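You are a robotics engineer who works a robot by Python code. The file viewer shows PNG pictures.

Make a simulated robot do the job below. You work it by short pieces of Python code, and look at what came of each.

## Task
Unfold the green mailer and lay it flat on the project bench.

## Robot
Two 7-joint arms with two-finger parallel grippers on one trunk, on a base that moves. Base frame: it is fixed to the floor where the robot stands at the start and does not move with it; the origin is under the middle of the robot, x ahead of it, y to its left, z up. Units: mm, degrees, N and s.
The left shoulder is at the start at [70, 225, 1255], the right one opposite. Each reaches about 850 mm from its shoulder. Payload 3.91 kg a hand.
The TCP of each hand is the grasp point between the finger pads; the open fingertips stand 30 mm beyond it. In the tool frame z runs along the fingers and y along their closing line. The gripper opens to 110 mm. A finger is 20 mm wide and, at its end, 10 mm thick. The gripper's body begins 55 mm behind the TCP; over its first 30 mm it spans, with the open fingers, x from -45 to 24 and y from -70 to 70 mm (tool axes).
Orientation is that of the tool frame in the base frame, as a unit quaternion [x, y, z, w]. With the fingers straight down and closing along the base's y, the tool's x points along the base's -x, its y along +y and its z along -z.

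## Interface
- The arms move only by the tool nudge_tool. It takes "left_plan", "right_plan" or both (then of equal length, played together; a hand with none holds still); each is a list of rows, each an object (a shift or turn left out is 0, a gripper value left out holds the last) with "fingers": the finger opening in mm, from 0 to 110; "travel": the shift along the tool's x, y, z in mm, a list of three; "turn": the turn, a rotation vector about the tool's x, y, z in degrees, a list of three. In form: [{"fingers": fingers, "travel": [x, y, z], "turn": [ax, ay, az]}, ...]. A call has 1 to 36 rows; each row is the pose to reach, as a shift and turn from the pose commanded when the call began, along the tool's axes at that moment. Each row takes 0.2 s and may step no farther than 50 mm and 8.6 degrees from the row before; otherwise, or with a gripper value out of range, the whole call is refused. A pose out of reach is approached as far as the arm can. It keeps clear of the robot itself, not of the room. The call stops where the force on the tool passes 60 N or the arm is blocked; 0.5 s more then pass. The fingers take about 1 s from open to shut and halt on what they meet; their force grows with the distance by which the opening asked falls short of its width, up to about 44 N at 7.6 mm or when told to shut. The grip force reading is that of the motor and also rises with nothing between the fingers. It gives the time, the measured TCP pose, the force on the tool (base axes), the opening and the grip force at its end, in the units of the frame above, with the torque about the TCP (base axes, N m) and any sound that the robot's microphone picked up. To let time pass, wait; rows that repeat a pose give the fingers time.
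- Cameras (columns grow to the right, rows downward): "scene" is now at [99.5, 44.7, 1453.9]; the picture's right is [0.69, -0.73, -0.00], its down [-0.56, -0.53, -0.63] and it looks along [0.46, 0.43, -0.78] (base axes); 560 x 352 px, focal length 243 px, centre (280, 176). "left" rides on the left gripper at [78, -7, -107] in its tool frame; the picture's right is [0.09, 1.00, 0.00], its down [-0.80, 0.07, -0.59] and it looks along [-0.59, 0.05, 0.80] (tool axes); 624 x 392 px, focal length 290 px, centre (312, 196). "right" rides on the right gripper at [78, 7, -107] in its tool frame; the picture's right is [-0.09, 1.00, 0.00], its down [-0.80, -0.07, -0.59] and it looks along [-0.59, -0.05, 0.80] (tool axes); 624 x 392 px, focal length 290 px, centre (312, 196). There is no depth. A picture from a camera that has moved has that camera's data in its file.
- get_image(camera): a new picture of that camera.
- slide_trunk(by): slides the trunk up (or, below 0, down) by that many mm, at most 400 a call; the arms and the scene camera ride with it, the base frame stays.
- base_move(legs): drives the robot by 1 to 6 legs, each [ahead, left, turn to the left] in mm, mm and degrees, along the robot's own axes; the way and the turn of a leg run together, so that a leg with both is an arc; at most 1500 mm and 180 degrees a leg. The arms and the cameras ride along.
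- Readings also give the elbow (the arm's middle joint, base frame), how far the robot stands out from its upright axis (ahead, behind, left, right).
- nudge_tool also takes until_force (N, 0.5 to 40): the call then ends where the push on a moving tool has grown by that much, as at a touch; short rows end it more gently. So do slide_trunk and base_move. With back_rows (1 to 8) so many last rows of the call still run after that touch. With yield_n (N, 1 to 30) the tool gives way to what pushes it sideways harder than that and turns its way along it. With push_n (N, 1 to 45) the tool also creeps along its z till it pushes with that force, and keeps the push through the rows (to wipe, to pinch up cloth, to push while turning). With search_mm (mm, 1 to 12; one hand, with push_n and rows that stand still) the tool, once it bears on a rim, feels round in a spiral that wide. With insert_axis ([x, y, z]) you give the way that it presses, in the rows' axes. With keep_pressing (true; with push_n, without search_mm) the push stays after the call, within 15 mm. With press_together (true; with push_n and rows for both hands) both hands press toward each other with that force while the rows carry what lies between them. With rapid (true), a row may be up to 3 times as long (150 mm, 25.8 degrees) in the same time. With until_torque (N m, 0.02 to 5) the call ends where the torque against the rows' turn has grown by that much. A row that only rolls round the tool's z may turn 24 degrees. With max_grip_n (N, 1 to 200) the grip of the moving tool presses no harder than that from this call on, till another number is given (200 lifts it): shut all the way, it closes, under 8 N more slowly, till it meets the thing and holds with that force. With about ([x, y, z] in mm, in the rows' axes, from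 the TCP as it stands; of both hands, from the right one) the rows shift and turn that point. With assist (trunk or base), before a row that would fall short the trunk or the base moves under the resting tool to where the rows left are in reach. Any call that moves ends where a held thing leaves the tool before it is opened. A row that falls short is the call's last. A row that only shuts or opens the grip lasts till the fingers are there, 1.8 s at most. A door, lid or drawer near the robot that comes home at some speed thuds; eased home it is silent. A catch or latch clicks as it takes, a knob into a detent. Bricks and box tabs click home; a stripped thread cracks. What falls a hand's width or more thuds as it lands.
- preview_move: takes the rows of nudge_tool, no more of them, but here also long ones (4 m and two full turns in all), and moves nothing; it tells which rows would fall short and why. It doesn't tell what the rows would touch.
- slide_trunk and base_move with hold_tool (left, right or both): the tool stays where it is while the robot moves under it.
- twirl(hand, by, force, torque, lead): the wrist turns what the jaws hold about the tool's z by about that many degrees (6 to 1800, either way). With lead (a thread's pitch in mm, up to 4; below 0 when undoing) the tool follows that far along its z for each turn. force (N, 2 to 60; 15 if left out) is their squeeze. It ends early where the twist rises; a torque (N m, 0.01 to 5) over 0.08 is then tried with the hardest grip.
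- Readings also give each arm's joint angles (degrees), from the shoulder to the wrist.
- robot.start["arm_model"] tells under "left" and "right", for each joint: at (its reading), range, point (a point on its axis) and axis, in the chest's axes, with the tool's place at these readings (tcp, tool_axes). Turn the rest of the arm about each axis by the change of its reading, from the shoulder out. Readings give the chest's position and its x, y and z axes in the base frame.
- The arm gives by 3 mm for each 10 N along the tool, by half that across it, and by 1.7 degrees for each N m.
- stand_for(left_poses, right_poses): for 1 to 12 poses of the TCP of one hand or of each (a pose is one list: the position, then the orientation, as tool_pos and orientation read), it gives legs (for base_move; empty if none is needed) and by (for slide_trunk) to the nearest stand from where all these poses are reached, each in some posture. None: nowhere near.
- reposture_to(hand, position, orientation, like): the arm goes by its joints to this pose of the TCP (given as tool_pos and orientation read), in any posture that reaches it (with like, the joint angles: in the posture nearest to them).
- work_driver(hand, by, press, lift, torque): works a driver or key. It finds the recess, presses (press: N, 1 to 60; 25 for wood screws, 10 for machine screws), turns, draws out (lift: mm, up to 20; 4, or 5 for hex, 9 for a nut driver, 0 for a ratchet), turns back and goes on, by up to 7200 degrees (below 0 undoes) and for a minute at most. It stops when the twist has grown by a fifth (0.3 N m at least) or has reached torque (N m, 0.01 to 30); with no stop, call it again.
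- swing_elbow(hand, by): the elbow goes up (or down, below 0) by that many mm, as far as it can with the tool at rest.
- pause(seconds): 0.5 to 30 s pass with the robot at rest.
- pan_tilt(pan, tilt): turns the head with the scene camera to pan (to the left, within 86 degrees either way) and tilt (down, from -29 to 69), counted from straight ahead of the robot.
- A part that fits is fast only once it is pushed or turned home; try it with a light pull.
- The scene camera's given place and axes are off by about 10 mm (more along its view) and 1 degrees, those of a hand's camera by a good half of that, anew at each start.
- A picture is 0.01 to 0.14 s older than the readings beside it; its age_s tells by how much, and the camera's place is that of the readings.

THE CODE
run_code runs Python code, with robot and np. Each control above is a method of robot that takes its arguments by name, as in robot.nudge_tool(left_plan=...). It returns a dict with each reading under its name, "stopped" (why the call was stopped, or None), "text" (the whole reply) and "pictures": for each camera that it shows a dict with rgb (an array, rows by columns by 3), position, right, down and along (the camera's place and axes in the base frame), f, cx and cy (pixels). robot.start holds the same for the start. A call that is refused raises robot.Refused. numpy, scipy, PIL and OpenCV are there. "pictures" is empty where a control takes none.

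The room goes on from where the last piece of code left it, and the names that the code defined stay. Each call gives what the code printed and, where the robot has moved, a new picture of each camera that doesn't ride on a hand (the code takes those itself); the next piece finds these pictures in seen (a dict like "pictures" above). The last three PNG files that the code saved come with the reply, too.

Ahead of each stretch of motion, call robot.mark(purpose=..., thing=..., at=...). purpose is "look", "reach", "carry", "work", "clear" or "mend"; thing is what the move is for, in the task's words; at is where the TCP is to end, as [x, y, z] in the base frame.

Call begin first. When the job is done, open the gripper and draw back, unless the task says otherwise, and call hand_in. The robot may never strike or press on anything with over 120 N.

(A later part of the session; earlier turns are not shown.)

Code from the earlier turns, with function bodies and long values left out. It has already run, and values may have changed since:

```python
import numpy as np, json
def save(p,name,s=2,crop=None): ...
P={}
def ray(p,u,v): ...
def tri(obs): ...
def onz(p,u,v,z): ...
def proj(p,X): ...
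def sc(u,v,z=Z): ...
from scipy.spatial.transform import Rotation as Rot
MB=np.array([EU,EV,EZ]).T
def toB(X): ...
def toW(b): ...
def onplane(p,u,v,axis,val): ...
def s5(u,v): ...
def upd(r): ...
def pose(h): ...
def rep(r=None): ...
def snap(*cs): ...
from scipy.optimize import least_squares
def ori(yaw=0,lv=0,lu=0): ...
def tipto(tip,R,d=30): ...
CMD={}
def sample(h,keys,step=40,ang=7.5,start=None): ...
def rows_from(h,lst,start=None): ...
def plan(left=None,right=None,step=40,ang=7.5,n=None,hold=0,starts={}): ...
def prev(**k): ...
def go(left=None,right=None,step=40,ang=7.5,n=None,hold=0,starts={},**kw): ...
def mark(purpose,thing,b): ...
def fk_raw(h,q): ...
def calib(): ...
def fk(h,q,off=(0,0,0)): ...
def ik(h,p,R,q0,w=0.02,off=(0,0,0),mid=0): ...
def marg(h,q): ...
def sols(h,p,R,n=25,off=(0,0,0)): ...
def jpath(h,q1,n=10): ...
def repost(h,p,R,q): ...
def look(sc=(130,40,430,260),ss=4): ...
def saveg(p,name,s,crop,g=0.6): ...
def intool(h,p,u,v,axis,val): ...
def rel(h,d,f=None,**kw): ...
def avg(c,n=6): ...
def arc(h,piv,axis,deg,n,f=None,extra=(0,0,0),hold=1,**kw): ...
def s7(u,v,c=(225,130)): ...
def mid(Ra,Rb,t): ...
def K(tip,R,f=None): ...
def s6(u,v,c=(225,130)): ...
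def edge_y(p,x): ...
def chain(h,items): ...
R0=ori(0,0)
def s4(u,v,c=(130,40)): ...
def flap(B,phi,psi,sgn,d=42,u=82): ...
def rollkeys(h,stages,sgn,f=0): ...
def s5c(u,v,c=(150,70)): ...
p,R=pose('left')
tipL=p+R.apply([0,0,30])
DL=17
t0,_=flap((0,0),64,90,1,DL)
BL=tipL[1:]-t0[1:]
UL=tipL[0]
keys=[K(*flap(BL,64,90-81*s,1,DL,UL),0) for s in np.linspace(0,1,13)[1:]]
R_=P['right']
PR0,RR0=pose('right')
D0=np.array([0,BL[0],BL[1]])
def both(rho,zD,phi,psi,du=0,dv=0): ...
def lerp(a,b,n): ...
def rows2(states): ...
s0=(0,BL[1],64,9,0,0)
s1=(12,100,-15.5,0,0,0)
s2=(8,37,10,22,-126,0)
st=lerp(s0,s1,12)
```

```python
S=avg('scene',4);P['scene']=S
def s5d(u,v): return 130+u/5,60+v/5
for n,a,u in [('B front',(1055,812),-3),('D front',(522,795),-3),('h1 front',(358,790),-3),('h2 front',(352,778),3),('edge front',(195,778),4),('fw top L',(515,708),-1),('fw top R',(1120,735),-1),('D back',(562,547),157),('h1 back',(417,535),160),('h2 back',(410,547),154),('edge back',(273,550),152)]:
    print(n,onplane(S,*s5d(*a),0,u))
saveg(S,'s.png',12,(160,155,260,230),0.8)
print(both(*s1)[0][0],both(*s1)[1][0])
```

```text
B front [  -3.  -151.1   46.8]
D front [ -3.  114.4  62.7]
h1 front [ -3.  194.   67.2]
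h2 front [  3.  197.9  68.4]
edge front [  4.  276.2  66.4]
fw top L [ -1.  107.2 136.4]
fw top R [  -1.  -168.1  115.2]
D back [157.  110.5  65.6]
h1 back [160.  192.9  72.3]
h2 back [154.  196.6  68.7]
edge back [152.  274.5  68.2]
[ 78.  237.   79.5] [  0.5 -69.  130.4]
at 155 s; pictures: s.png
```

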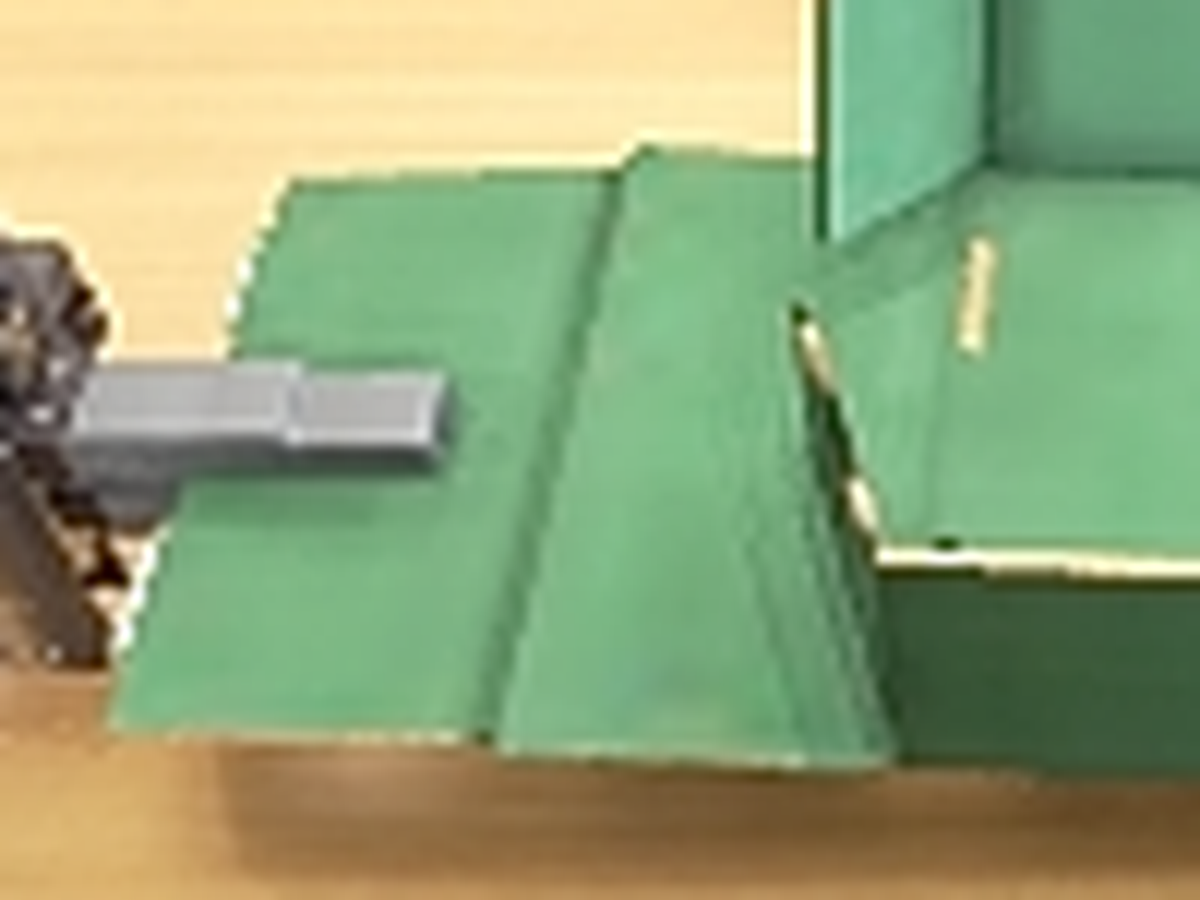

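```python
cl,cr=both(*s1);CS={'left':(cl[0],cl[1]),'right':(cr[0],cr[1])}
PR0,RR0=cr[0],cr[1];D0=np.array([0,108.5,76]);RHO0=4;DL=23
def both(rho,zD,phi,psi,du=0,dv=0):
    Q=Rot.from_rotvec([np.radians(rho-RHO0),0,0]);D=np.array([du,D0[1]+dv,zD])
    return K(*flap(D[1:],phi,psi,1,DL,UL+du),0),(D+Q.apply(PR0-D0),Q*RR0,0)
def rows2(states):
    ks=[both(*s) for s in states]
    return dict(left_plan=rows_from('left',[k[0] for k in ks],CS['left']),right_plan=rows_from('right',[k[1] for k in ks],CS['right']))
def run2(states):
    rep(robot.nudge_tool(**rows2(states)));a,b=both(*states[-1]);CS['left']=a[:2];CS['right']=b[:2]
sa=(4,76,2.5,0,0,0);sb=(20,150,-8,-13,0,0)
print(both(*sa)[0][0],cl[0])
st=[sa,sa]+lerp(sa,sb,9)
print(robot.preview_move(**rows2(st))['text'][:500])
mark('work','left side wall of the green mailer',both(*sb)[1][0])
run2(st+[sb])
S=avg('scene',4);P['scene']=S;save(S,'s.png',5,(130,60,400,260));saveg(S,'s2.png',12,(150,140,260,220),0.8)
```

```text
[ 78.  241.4  79.3] [ 78.  237.   79.5]
every row is in reach
t 157.4 stopped: None | left joints allow a turn about the tool's z of: [340.0, -70.0] right joints allow a turn about the tool's z of: [110.0, -250.0] stops so far: 1, the hardest at 103 N
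left p [ 78.6 236.4 125. ] z [0.0, -0.98, 0.22] y [-0.01, -0.22, -0.98] F [ 1.8  2.4 -0.6] open 2.4 g 21.1 q [45, 54, -70, 64, -11, 88, 141]
right p [  2.5 -77.2 154.3] z [-0.0, 0.68, -0.73] y [-1.0, 0.0, 0.0] F [-1.2 -3.3 -0.1] open 2.3 g 44.0 q [103, 56, -115, 114, -36, 23, 65]
at 157 s; pictures: scene, s.png, s2.png
```

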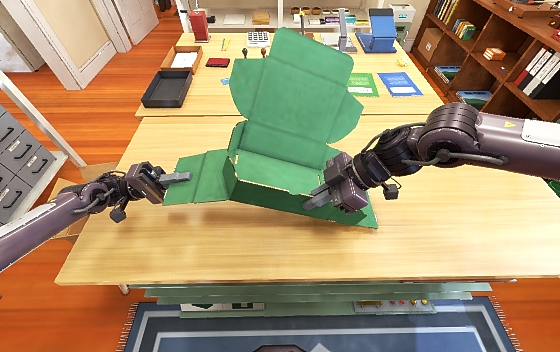

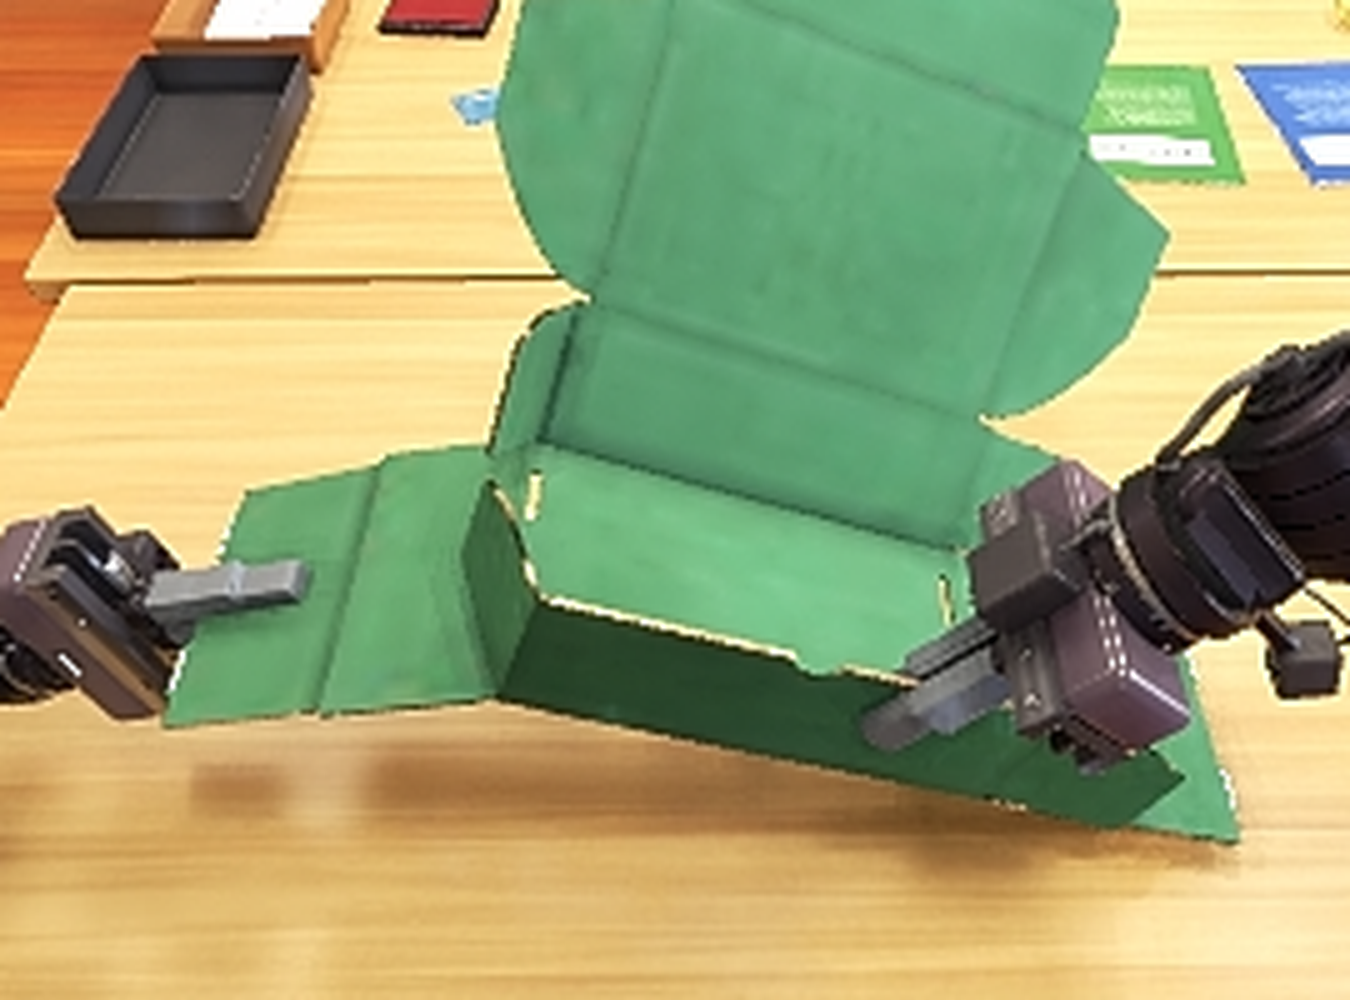

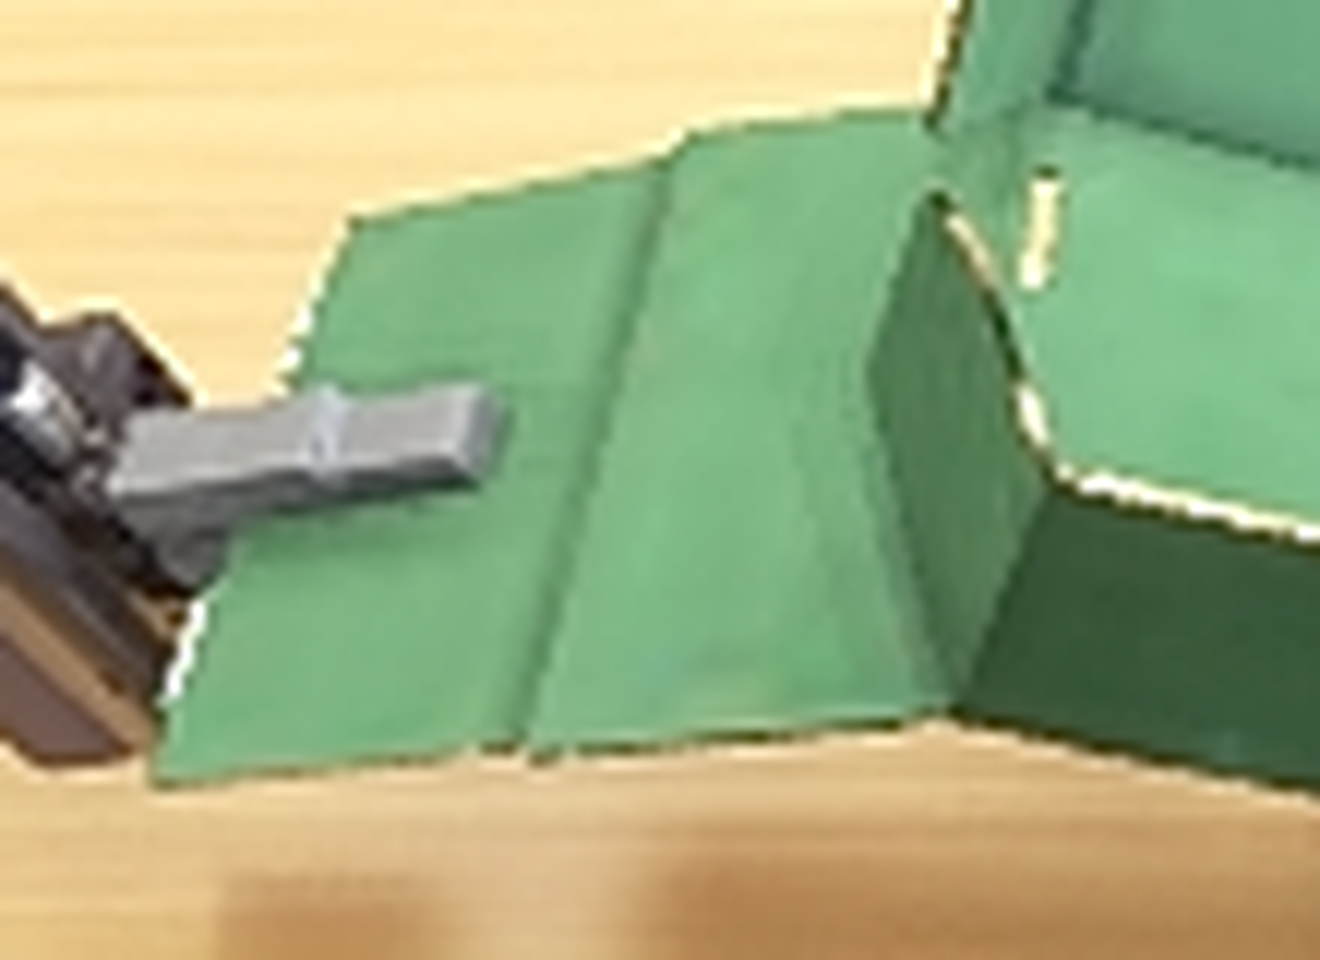

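```python
Q={}
for n,a,u in [('B front',(1027,805),-3),('D front',(497,700),-3),('h1 front',(320,716),-3),('h2 front',(308,712),3),('edge front',(164,726),4),('R edge front',(1238,841),4),('D back',(540,441),157),('B back',(962,548),157),('h1 back',(388,456),160),('h2 back',(378,466),154),('edge back',(247,491),152)]:
    Q[n]=onplane(S,*s5d(*a),0,u);print(n,Q[n])
def ang(a,b): d=Q[b]-Q[a];return round(float(np.degrees(np.arctan2(d[2],d[1]))),1)
print('rho',ang('B front','D front'),ang('B back','D back'),'phi',ang('D front','h1 front'),ang('D back','h1 back'),'psi',ang('h2 front','edge front'),ang('h2 back','edge back'))
snap('left');saveg(P['left'],'l.png',4,(230,0,400,260))
```

```text
B front [  -3.  -136.2   51.8]
D front [ -3.  113.1 143.7]
h1 front [ -3.  194.6 130.7]
h2 front [  3.  203.  124.9]
edge front [  4.  273.8 111.4]
R edge front [   4.  -258.7    1.1]
D back [157.  111.7 147.4]
B back [ 157.  -119.8   63.3]
h1 back [160.  194.8 133.3]
h2 back [154.  199.3 131.8]
edge back [152.  273.7 114.7]
rho 20.2 20.0 phi -9.1 -9.6 psi -10.7 -13.0
at 157 s; pictures: l.png
```

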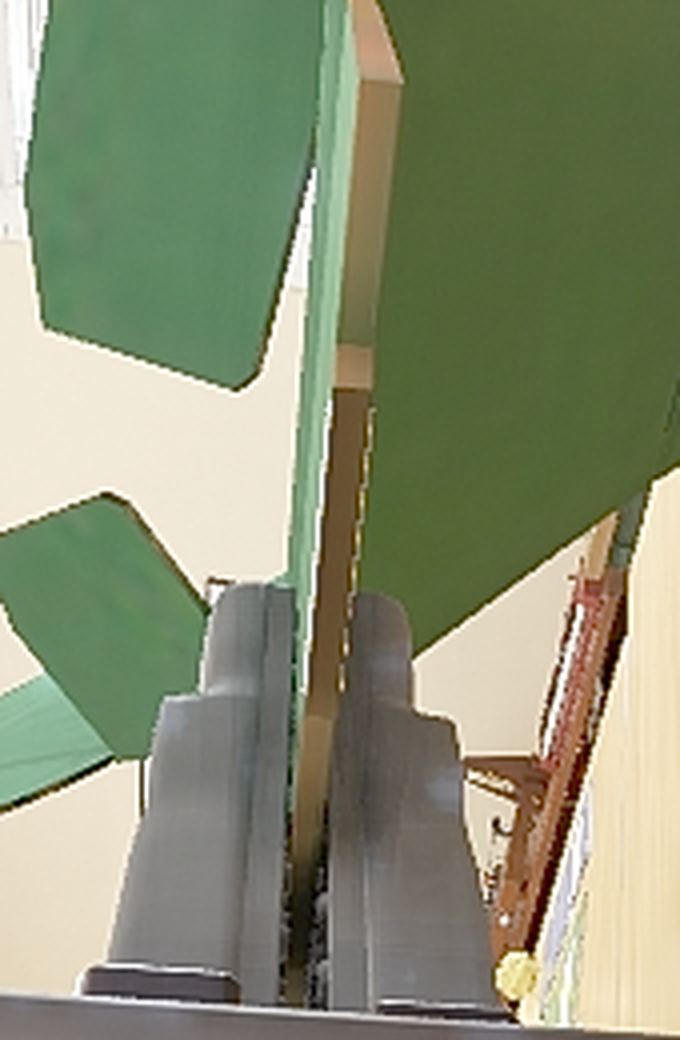

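```python
DL=24.5
sc_=(8,37,10,22,-122,0)
st=lerp(sb,sc_,13)
print(robot.preview_move(**rows2(st))['text'][:500])
mark('carry','green mailer',both(*sc_)[1][0])
run2(st+[sc_])
CMD['leftf']=26
p,R=pose('left');mark('clear','left side wall of the green mailer',p-R.apply([0,0,62]))
go(left=[(p,R,26)],n=1,hold=1,max_grip_n=200)
snap('scene','left');save(P['left'],'l.png');save(P['scene'],'s.png',5,(130,90,400,320))
```

```text
every row is in reach
t 161.0 stopped: None | left joints allow a turn about the tool's z of: [300.0, -50.0] right joints allow a turn about the tool's z of: [100.0, -240.0] stops so far: 1, the hardest at 103 N
left p [-45.5 235.   71.7] z [-0.0, -0.93, -0.37] y [0.0, 0.37, -0.93] F [-0.3  1.2 -1.2] open 2.4 g 22.0 q [69, 78, -103, 100, -27, 53, 122]
right p [-121.3  -71.1   78.5] z [0.01, 0.5, -0.86] y [-1.0, -0.0, -0.01] F [ 1.4 -0.1  2.5] open 2.3 g 44.2 q [100, 56, -122, 133, -39, -3, 70]
t 162.2 stopped: None | left joints allow a turn about the tool's z of: [300.0, -50.0] stops so far: 1, the hardest at 103 N
left p [-45.5 234.3  70.1] z [-0.0, -0.93, -0.37] y [0.0, 0.37, -0.93] F [ 0.1  0.7 -1.1] open 25.6 g 0.1 q [69, 78, -103, 100, -27, 53, 123]
right p [-121.8  -71.3   78.4] z [0.0, 0.5, -0.86] y [-1.0, -0.0, -0.01] F [-0.8 -0.7  2.5] open 2.3 g 43.7 q [100, 56, -122, 133, -39, -2, 70]
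at 162 s; pictures: scene, l.png, s.png
```

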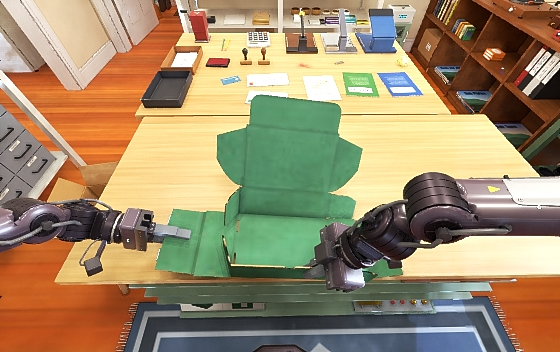

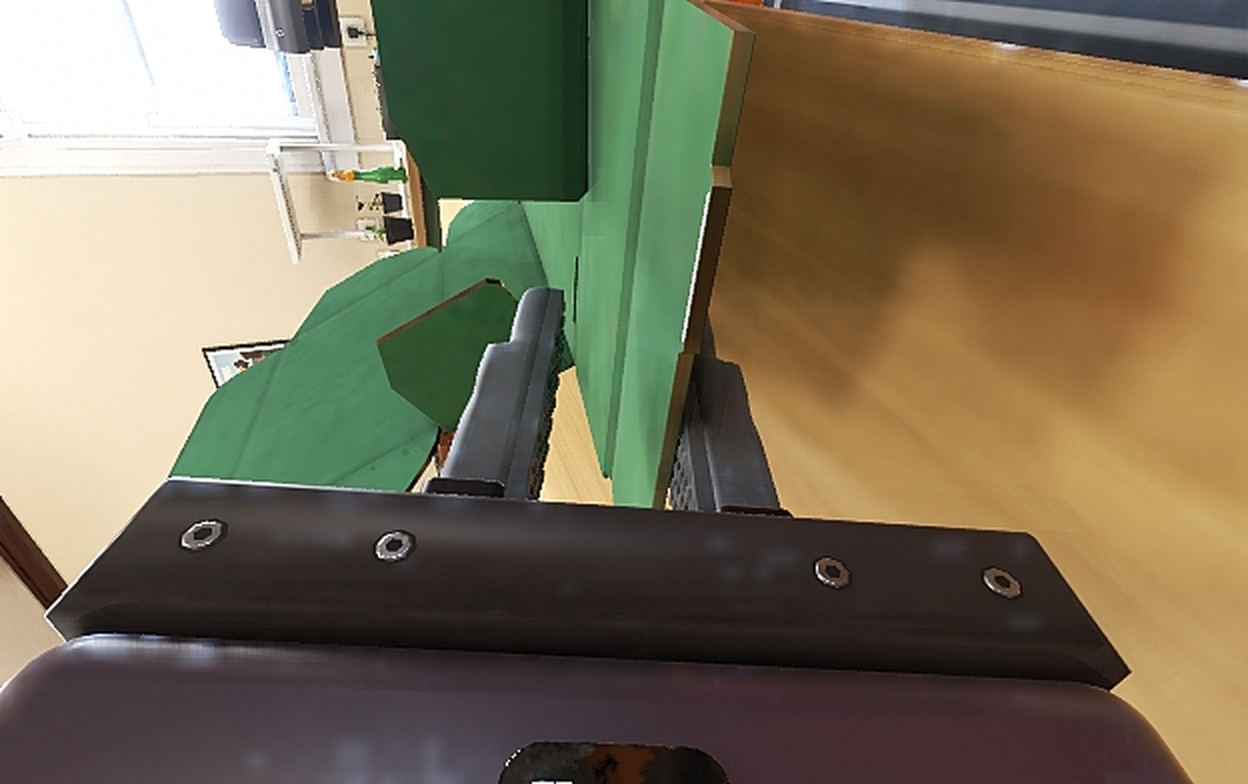

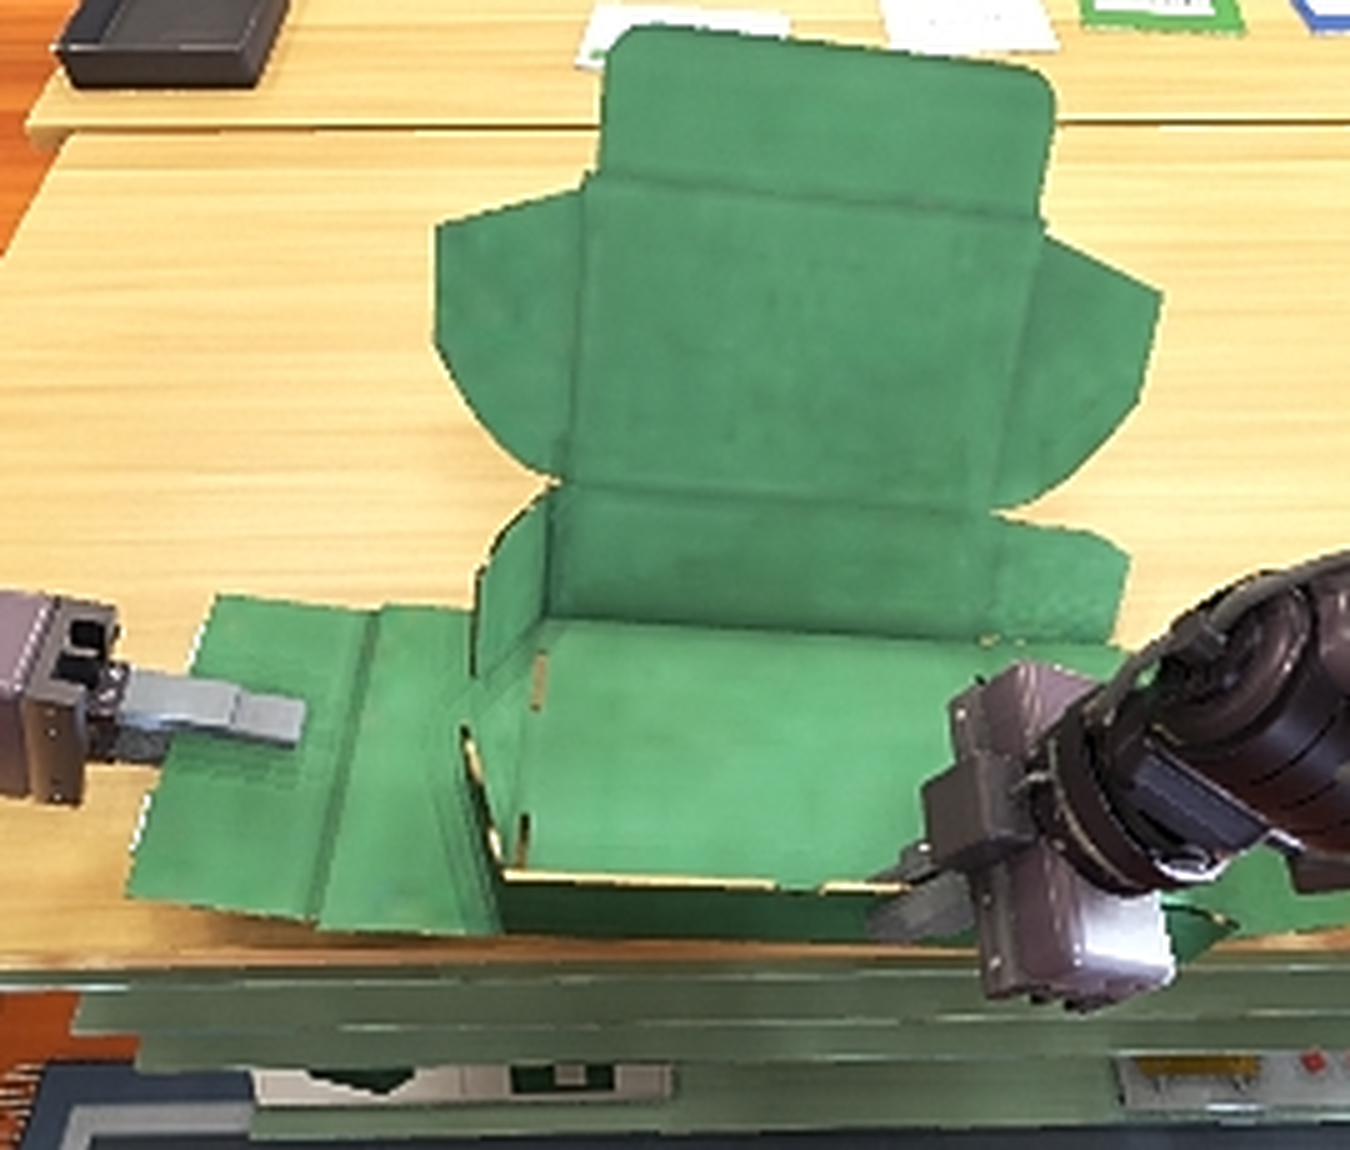

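```python
L=avg('left',4);saveg(L,'l.png',6,(260,0,400,200),0.8)
g=L['rgb'].astype(float)[:,:,1]
for y in (20,60,120,170): print(y,np.round(g[y-1:y+2,286:372].mean(0)).astype(int).tolist())
print('cam',toB(L['position']))
```

```text
20 [46, 46, 47, 47, 41, 42, 42, 23, 71, 92, 91, 96, 100, 106, 112, 120, 125, 127, 130, 131, 132, 132, 130, 134, 137, 141, 143, 145, 147, 149, 150, 151, 152, 152, 153, 154, 151, 119, 122, 122, 116, 116, 111, 108, 157, 161, 158, 157, 156, 155, 154, 152, 155, 156, 157, 159, 159, 159, 159, 159, 159, 158, 157, 157, 157, 156, 156, 157, 156, 156, 156, 155, 155, 154, 155, 155, 156, 155, 157, 162, 97, 69, 75, 73, 72, 71]
60 [45, 46, 48, 46, 42, 42, 40, 21, 100, 101, 86, 96, 101, 109, 116, 123, 130, 131, 131, 131, 136, 139, 142, 145, 148, 151, 152, 152, 151, 150, 149, 149, 147, 114, 119, 119, 115, 115, 111, 128, 156, 154, 152, 150, 151, 151, 152, 152, 152, 153, 153, 153, 153, 153, 152, 152, 150, 148, 147, 147, 147, 146, 146, 146, 147, 147, 148, 148, 148, 147, 148, 148, 154, 98, 69, 68, 67, 67, 66, 66, 67, 67, 70, 43, 59, 56]
120 [153, 151, 152, 142, 138, 166, 162, 160, 162, 164, 165, 162, 162, 163, 163, 163, 163, 163, 162, 161, 161, 159, 158, 156, 154, 151, 149, 114, 118, 117, 113, 108, 105, 149, 145, 141, 139, 139, 139, 138, 137, 135, 137, 138, 139, 140, 141, 142, 142, 143, 143, 143, 142, 141, 140, 140, 140, 139, 139, 139, 139, 138, 121, 213, 254, 55, 21, 31, 31, 32, 32, 32, 33, 34, 21, 69, 64, 62, 62, 62, 61, 61, 61, 61, 60, 60]
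170 [145, 129, 136, 148, 144, 144, 146, 146, 149, 153, 158, 157, 160, 163, 165, 167, 169, 166, 161, 159, 159, 163, 127, 129, 129, 125, 119, 152, 170, 166, 166, 165, 160, 156, 154, 153, 151, 150, 149, 149, 149, 150, 150, 148, 148, 148, 148, 149, 150, 148, 146, 145, 142, 141, 123, 217, 72, 29, 37, 40, 40, 40, 40, 42, 35, 32, 36, 39, 38, 37, 37, 83, 89, 86, 85, 86, 87, 88, 88, 88, 89, 90, 91, 91, 91, 92]
cam [-119.9  330.5  117. ]
at 162 s; pictures: l.png
```

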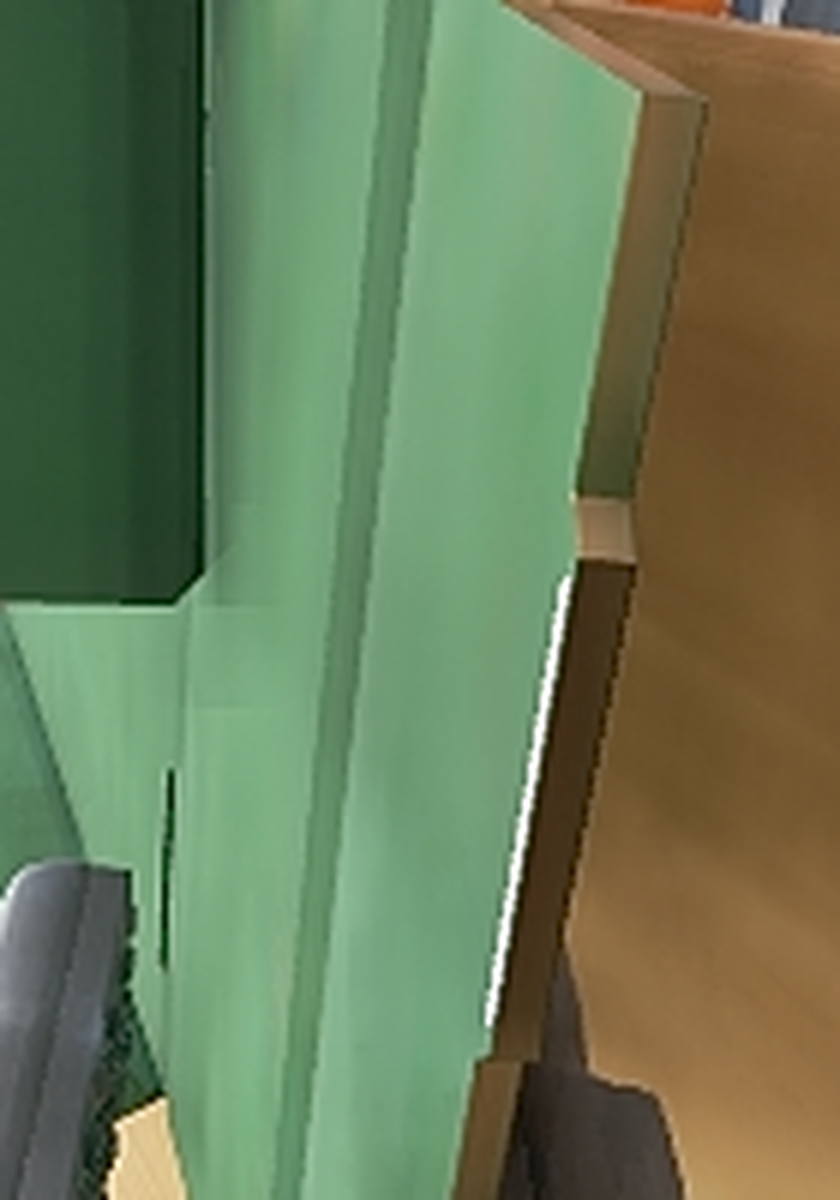

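```python
def el(p,x,y):
    o,d=ray(p,x+.5,y+.5);d=MB.T@d;return np.arctan2(-d[2],-d[1])
c=toB(L['position'])[1:]
obs={'E':el(L,358.6,60),'h2':np.mean([el(L,325.2,60),el(L,318.5,120),el(L,329.5,20)]),'h1':np.mean([el(L,318.5,60),el(L,312.5,120),el(L,322.5,20)]),'D':el(L,290.3,120)}
print({k:round(float(np.degrees(v)),2) for k,v in obs.items()})
for w in (6,7,8):
  def f(x):
    D=x[:2];e=lambda a:np.array([np.cos(a),np.sin(a)])
    h1=D+73*e(x[2]);h2=h1+w*e(x[3]);E=h2+70*e(x[4])
    a=lambda P:np.arctan2(c[1]-P[1],c[0]-P[0])
    return np.r_[[(a(P)-obs[k])*1000 for k,P in(('D',D),('h1',h1),('h2',h2),('E',E))],(D[0]-107)/3]
  s=least_squares(f,[108,37,.1,0,.1]);print(w,s.x[:2],np.degrees(s.x[2:]))
```

```text
{'E': 31.52, 'h2': 25.52, 'h1': 24.31, 'D': 19.71}
6 [107.   36.9] [  9.2 -10.2  17.6]
7 [107.   36.9] [ 9.2 -4.5 17.7]
8 [107.   36.9] [ 9.2 -0.4 17.8]
at 162 s; pictures: none, as the robot has not moved
```

```python
p,R=pose('left');tip=p+R.apply([0,0,30]);back=-R.apply([0,0,1])
keys=[K(tip+back*40+[0,0,-4],R,26),K(tip+back*62+[0,0,0],R,26),K([-55,250,125],mid(R,R0,.35),10),K([-70,160,150],mid(R,R0,.8),0),K([-75,92,135],R0,0)]
prev(left=keys)
mark('reach','left ears of the green mailer',keys[-1][0])
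go(left=keys,step=28,ang=7)
snap('scene','left');save(P['left'],'l.png');save(P['scene'],'s.png',5,(130,90,400,320))
```

```text
left hand would fall short: row 11 (row 11: joint 5, 7 at its end (1 is at the shoulder); short by 24.0 mm and 4.0 degrees; another posture of the arm reaches the last pose; with assist the robot looks for a place from which the rows are in reach)
t 165.9 stopped: None | left hand out of reach, approached as far as the arm can: row 13 (row 13: joint 5, 7 at its end (1 is at the shoulder); short by 25.0 mm and 4.0 degrees) left joints allow a turn about the tool's z of: [350.0, 0.0] stops so far: 1, the hardest at 103 N
left p [-70.4 114.5 168.1] z [-0.01, -0.08, -1.0] y [0.0, 1.0, -0.08] F [-0.7  0.5 -0.1] open 0.1 g 34.3 q [102, 42, -95, 124, -83, 10, 172]
right p [-121.2  -72.8   79.7] z [0.0, 0.51, -0.86] y [-1.0, -0.0, -0.0] F [ 0.3 -0.1  1.8] open 2.3 g 44.0 q [100, 56, -122, 133, -39, -3, 70]
at 166 s; pictures: scene, l.png, s.png
```

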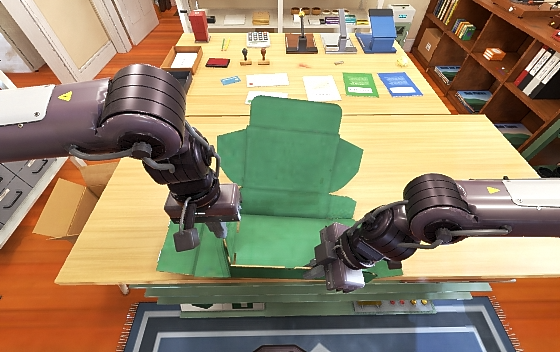

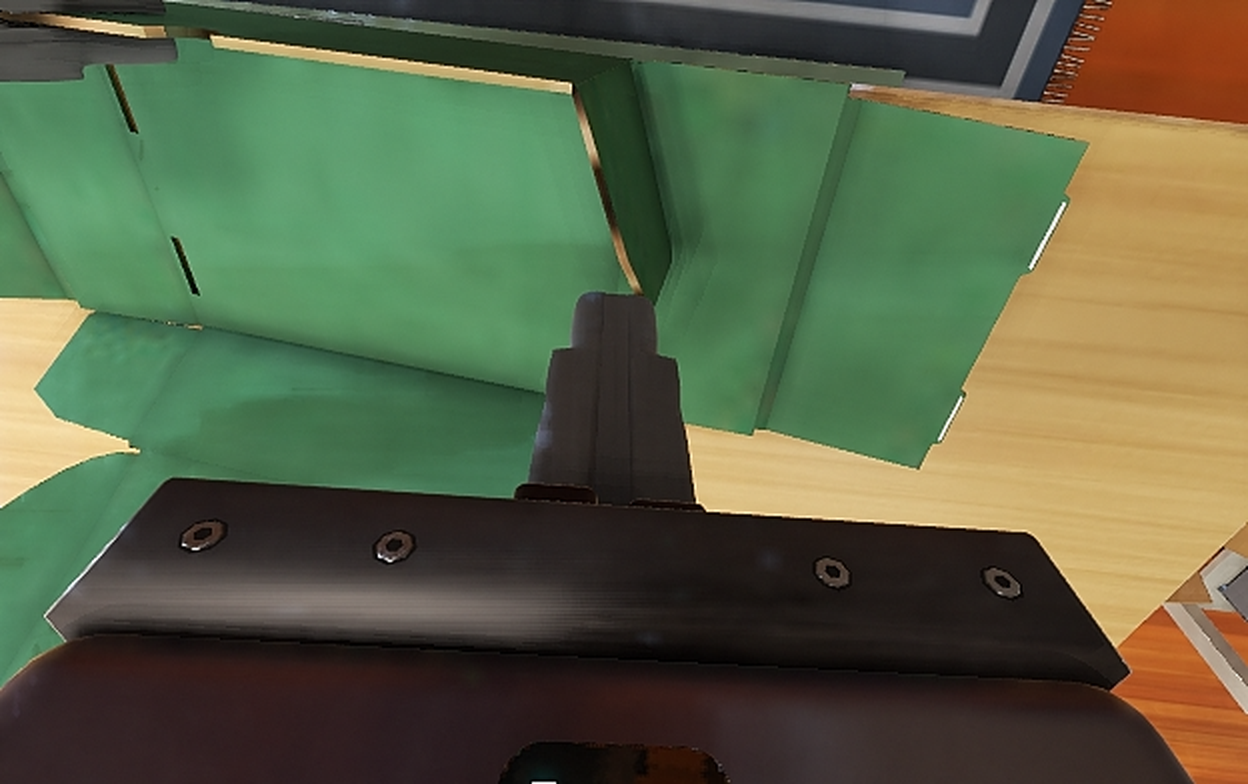

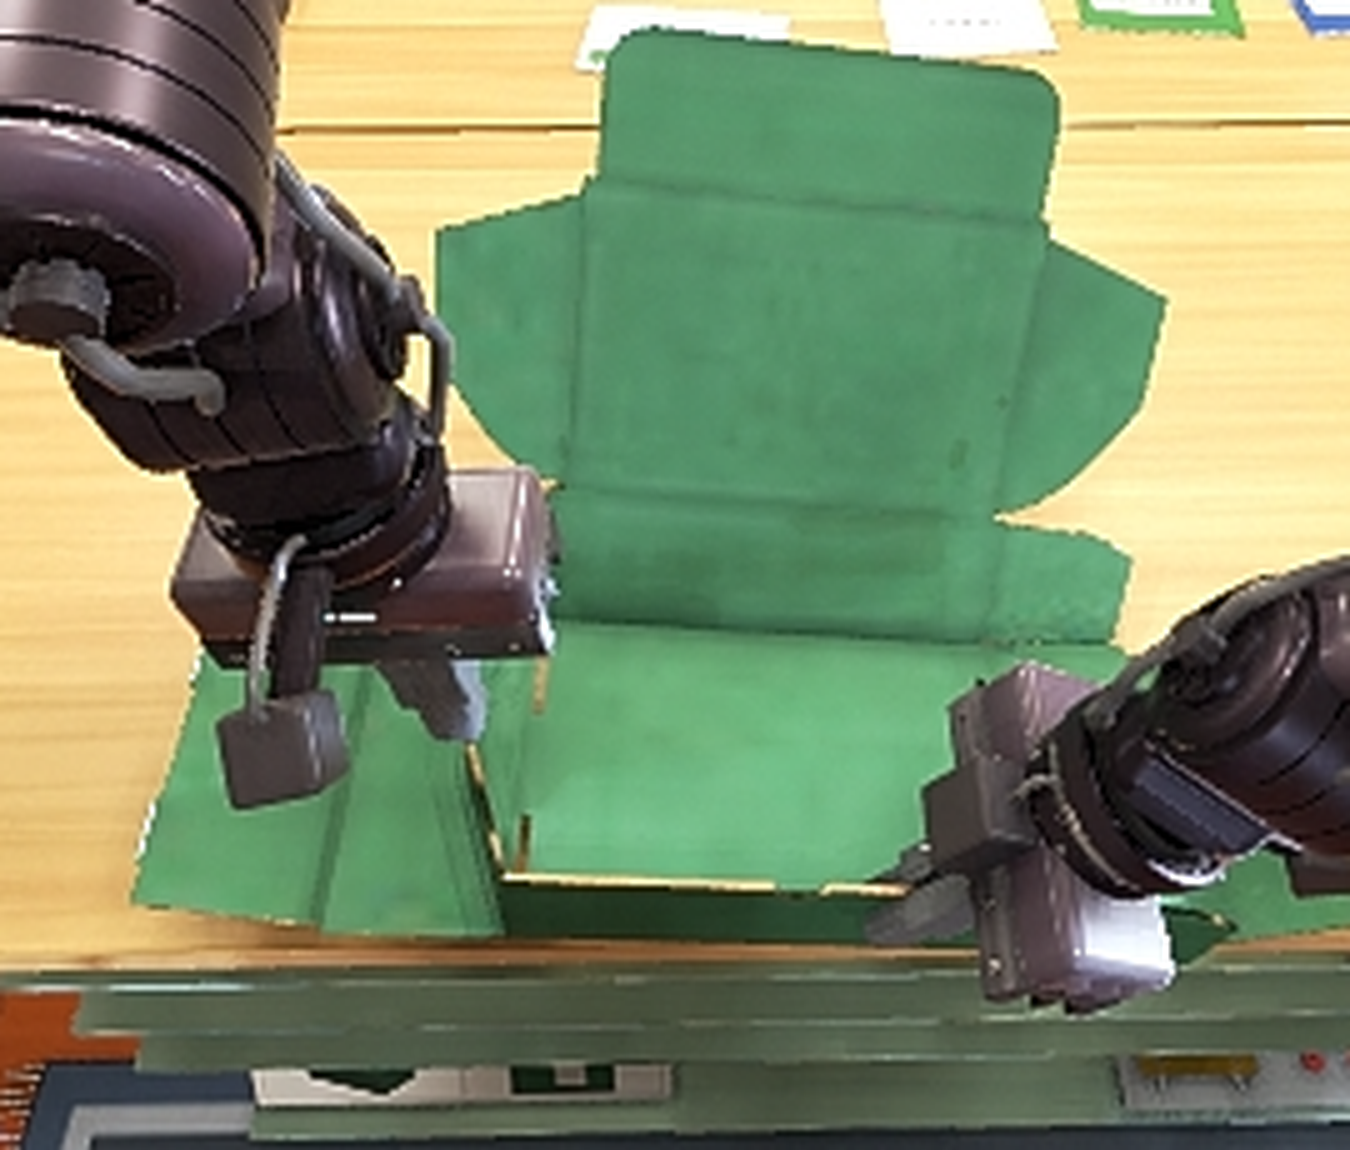

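```python
S,L=P['scene'],P['left']
for n,uv,u in [('edge front',(1088,143),-119),('edge back',(919,468),27),('h2 front',(862,100),-119),('h2 back',(768,429),27),('h1 front',(851,85),-124),('h1 back',(752,434),33),('D front',(632,61),-124),('ear root top',(573,88),-122),('B back',(197,327),33)]:
    print(n,onplane(L,uv[0]/2,uv[1]/2,0,u))
def s5e(u,v): return 130+u/5,90+v/5
for n,a,b in [('H right',(992,640),(197,327)),('lid hinge R',(1000,517),(137,450)),('R ear top',(1130,560),(36,388)),('slot',(525,815),None)]:
    if b: x,e=tri([(S,*s5e(*a)),(L,b[0]/2,b[1]/2)]);print(n,toB(x),e)
print('H',onplane(L,540/2,392/2,0,33),'bench edge',onplane(L,1240/2,122/2,2,-3),onplane(L,900/2,90/2,2,-3))
calib()
RE=ori(-40,15)
chain('left',[([-75,92,120],RE),([-75,92,62],RE),([-130,156,62],RE),([15,88,75],RE),([62,150,60],RE),([-70,50,0],RE),([30,50,0],RE)])
```

```text
edge front [-119.   232.5   97.8]
edge back [ 27.  251.4  69.9]
h2 front [-119.   179.3   63.4]
h2 back [ 27.  183.7  53.7]
h1 front [-124.   171.8   73.1]
h1 back [ 33.  177.4  51.5]
D front [-124.   104.6   71.3]
ear root top [-122.    93.1  116.7]
B back [  33.  -127.1   13.1]
H right [  32.6 -130.     9.1] [2.6, 2.6]
lid hinge R [  66.8 -128.2   74.8] [2.0, 2.0]
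R ear top [  58.8 -201.2   46.6] [1.8, 1.8]
H [33.  69.  36.9] bench edge [-116.8  353.5   -3. ] [-115.4  213.3   -3. ]
left [-75, 92, 120] [ 106   48 -105  128  -66    9  130] 0.0 wrist [-86.4 166.2 404.5] elbow [-167.2  437.1  445.8]
left [-75, 92, 62] [  97   47 -108  125  -62    0  126] 0.0 wrist [-75.2 168.3 346.9] elbow [-158.1  433.6  412.7]
left [-130, 156, 62] [  94   66 -106  137  -66   -3  118] 0.0 wrist [-126.6  233.6  346.4] elbow [-236.5  492.3  397.2]
left [15, 88, 75] [  98   40 -107  106  -64    9  117] 0.0 wrist [  4.3 159.7 360.2] elbow [-132.8  402.6  421.9]
left [62, 150, 60] [  98   43 -110   95  -63   14  104] 0.0 wrist [ 47.9 215.7 345.6] elbow [-142.7  415.7  418.5]
left [-70, 50, 0] [  85   38 -106  115  -59   -8  124] 0.0 wrist [-59.6 129.  283.3] elbow [-127.   394.4  364.8]
left [30, 50, 0] [  86   31 -105   94  -60    2  113] 0.0 wrist [ 27.6 125.1 285.1] elbow [-107.4  362.4  369.2]
at 166 s; pictures: none, as the robot has not moved
```

```python
print('fw top',onplane(L,573/2,88/2,2,111),onplane(L,212/2,42/2,2,100),'D front',onplane(L,632/2,61/2,2,41.5),'ear end top',onplane(L,641/2,291/2,2,96))
print('tip bias',intool('left',L,578/2,295/2,0,10),intool('left',L,652/2,299/2,0,10))
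Qr=Rot.from_euler('x',7,degrees=True)
def earframe(kind,theta=60):
    if kind=='front': H=np.array([-119.,104,38.]);s=np.array([0,0,1.]);n=np.array([1.,0,0])
    else:
        t=np.radians(theta);H=np.array([33.,104,38.]);s=np.array([np.cos(t),0,np.sin(t)]);n=np.array([-np.sin(t),0,np.cos(t)])
    return H,Qr.apply(s),Qr.apply(n),Qr.apply([0,1.,0])
FP=np.array([[x,y*(1 if z>8 else 1.5),z] for x in(-9.5,0,9.5) for y in(-9.5,0,9.5) for z in (29,20,10,5,-5,-15,-25,-40)])
def earang(kind,tip,R,theta=60):
    H,s,n,v=earframe(kind,theta);X=tipto(tip,R)+R.apply(FP)-H
    S_=X@s;a=np.degrees(np.arctan2(X@v,X@n));r=np.hypot(X@v,X@n);ok=(r<66)&(S_>4)&(S_<np.where(r<35,62,62-(r-35)*.45))
    if not ok.any(): return None
    i=np.argmax(np.where(ok,a,-999));return round(a[i],1),'r',round(r[i]),'s',round(S_[i]),'n',int(ok.sum())
RE=ori(-40,15)
for t in [(-75,88,62),(-78,115,62),(-84,135,62),(-105,146,64),(-125,150,64),(-128,150,64)]: print('front',t,earang('front',t,RE))
for t in [(8,80,76),(8,105,78),(14,125,78),(30,142,72),(48,150,62),(58,150,57),(60,150,55)]: print('back',t,earang('back',t,RE,57))
```

```text
fw top [-121.1   92.3  111. ] [-121.2   -8.9  100. ] D front [-120.6  103.    41.5] ear end top [-59.1 115.3  96. ]
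tip bias [ 10.  -12.8  23.3] [10.   5.8 24.3]
front (-75, 88, 62) (np.float64(19.2), 'r', 49, 's', 52, 'n', 39)
front (-78, 115, 62) (np.float64(44.9), 'r', 61, 's', 49, 'n', 41)
front (-84, 135, 62) (np.float64(66.3), 'r', 46, 's', 54, 'n', 36)
front (-105, 146, 64) (np.float64(92.8), 'r', 50, 's', 46, 'n', 32)
front (-125, 150, 64) (np.float64(112.7), 'r', 58, 's', 45, 'n', 33)
front (-128, 150, 64) (np.float64(115.3), 'r', 59, 's', 45, 'n', 33)
back (8, 80, 76) (np.float64(9.9), 'r', 57, 's', 43, 'n', 39)
back (8, 105, 78) (np.float64(32.2), 'r', 65, 's', 42, 'n', 39)
back (14, 125, 78) (np.float64(49.3), 'r', 60, 's', 42, 'n', 32)
back (30, 142, 72) (np.float64(80.3), 'r', 44, 's', 30, 'n', 34)
back (48, 150, 62) (np.float64(105.2), 'r', 52, 's', 31, 'n', 35)
back (58, 150, 57) (np.float64(116.6), 'r', 55, 's', 32, 'n', 35)
back (60, 150, 55) (np.float64(119.2), 'r', 56, 's', 32, 'n', 35)
at 166 s; pictures: none, as the robot has not moved
```

```python
p,R=pose('left')
keys=[K([-76,88,125],mid(R,RE,.7),0),K([-78,84,100],RE,0),K([-78,85,64],RE,0),K([-79,115,62],RE,0),K([-85,136,62],RE,0),K([-105,147,64],RE,0),K([-128,150,64],RE,0)]
prev(left=keys)
mark('work','left ears of the green mailer',keys[-1][0])
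```

```text
every row is in reach
at 166 s; pictures: scene
```

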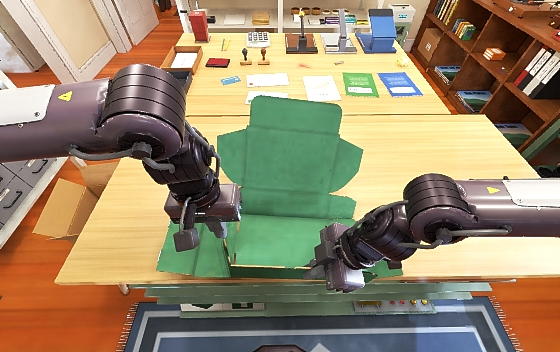

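```python
go(left=keys[:1],step=20,ang=7)
err=pose('left')[0]-keys[0][0];print('err',err)
if np.linalg.norm(err)<5:
    go(left=keys[1:],step=14,ang=7,hold=1)
snap('scene','left');save(P['left'],'l.png');save(P['scene'],'s.png',5,(130,120,400,350))
```

```text
t 167.3 stopped: None | left joints allow a turn about the tool's z of: [330.0, -30.0] stops so far: 1, the hardest at 103 N
left p [-76.5  95.  154.4] z [0.02, -0.2, -0.98] y [0.47, 0.86, -0.17] F [ 0.4 -0.7  0. ] open 0.1 g 33.7 q [109, 44, -106, 128, -67, 9, 147]
right p [-121.2  -72.8   79.6] z [0.0, 0.51, -0.86] y [-1.0, -0.0, -0.0] F [ 1.4 -0.7  1.9] open 2.3 g 44.2 q [100, 56, -122, 133, -39, -3, 70]
err [-0.2  0.9  0. ]
t 170.0 stopped: None | left joints allow a turn about the tool's z of: [290.0, -50.0] stops so far: 1, the hardest at 103 N
left p [-128.2  157.5   94. ] z [-0.0, -0.26, -0.97] y [0.64, 0.74, -0.2] F [ 1.  -0.7 -0.1] open 0.1 g 34.0 q [105, 63, -117, 137, -61, -1, 122]
right p [-121.4  -72.6   79.6] z [0.0, 0.51, -0.86] y [-1.0, -0.0, -0.0] F [-1.2 -0.7  1.7] open 2.3 g 43.7 q [100, 56, -122, 133, -39, -2, 70]
at 170 s; pictures: scene, l.png, s.png
```

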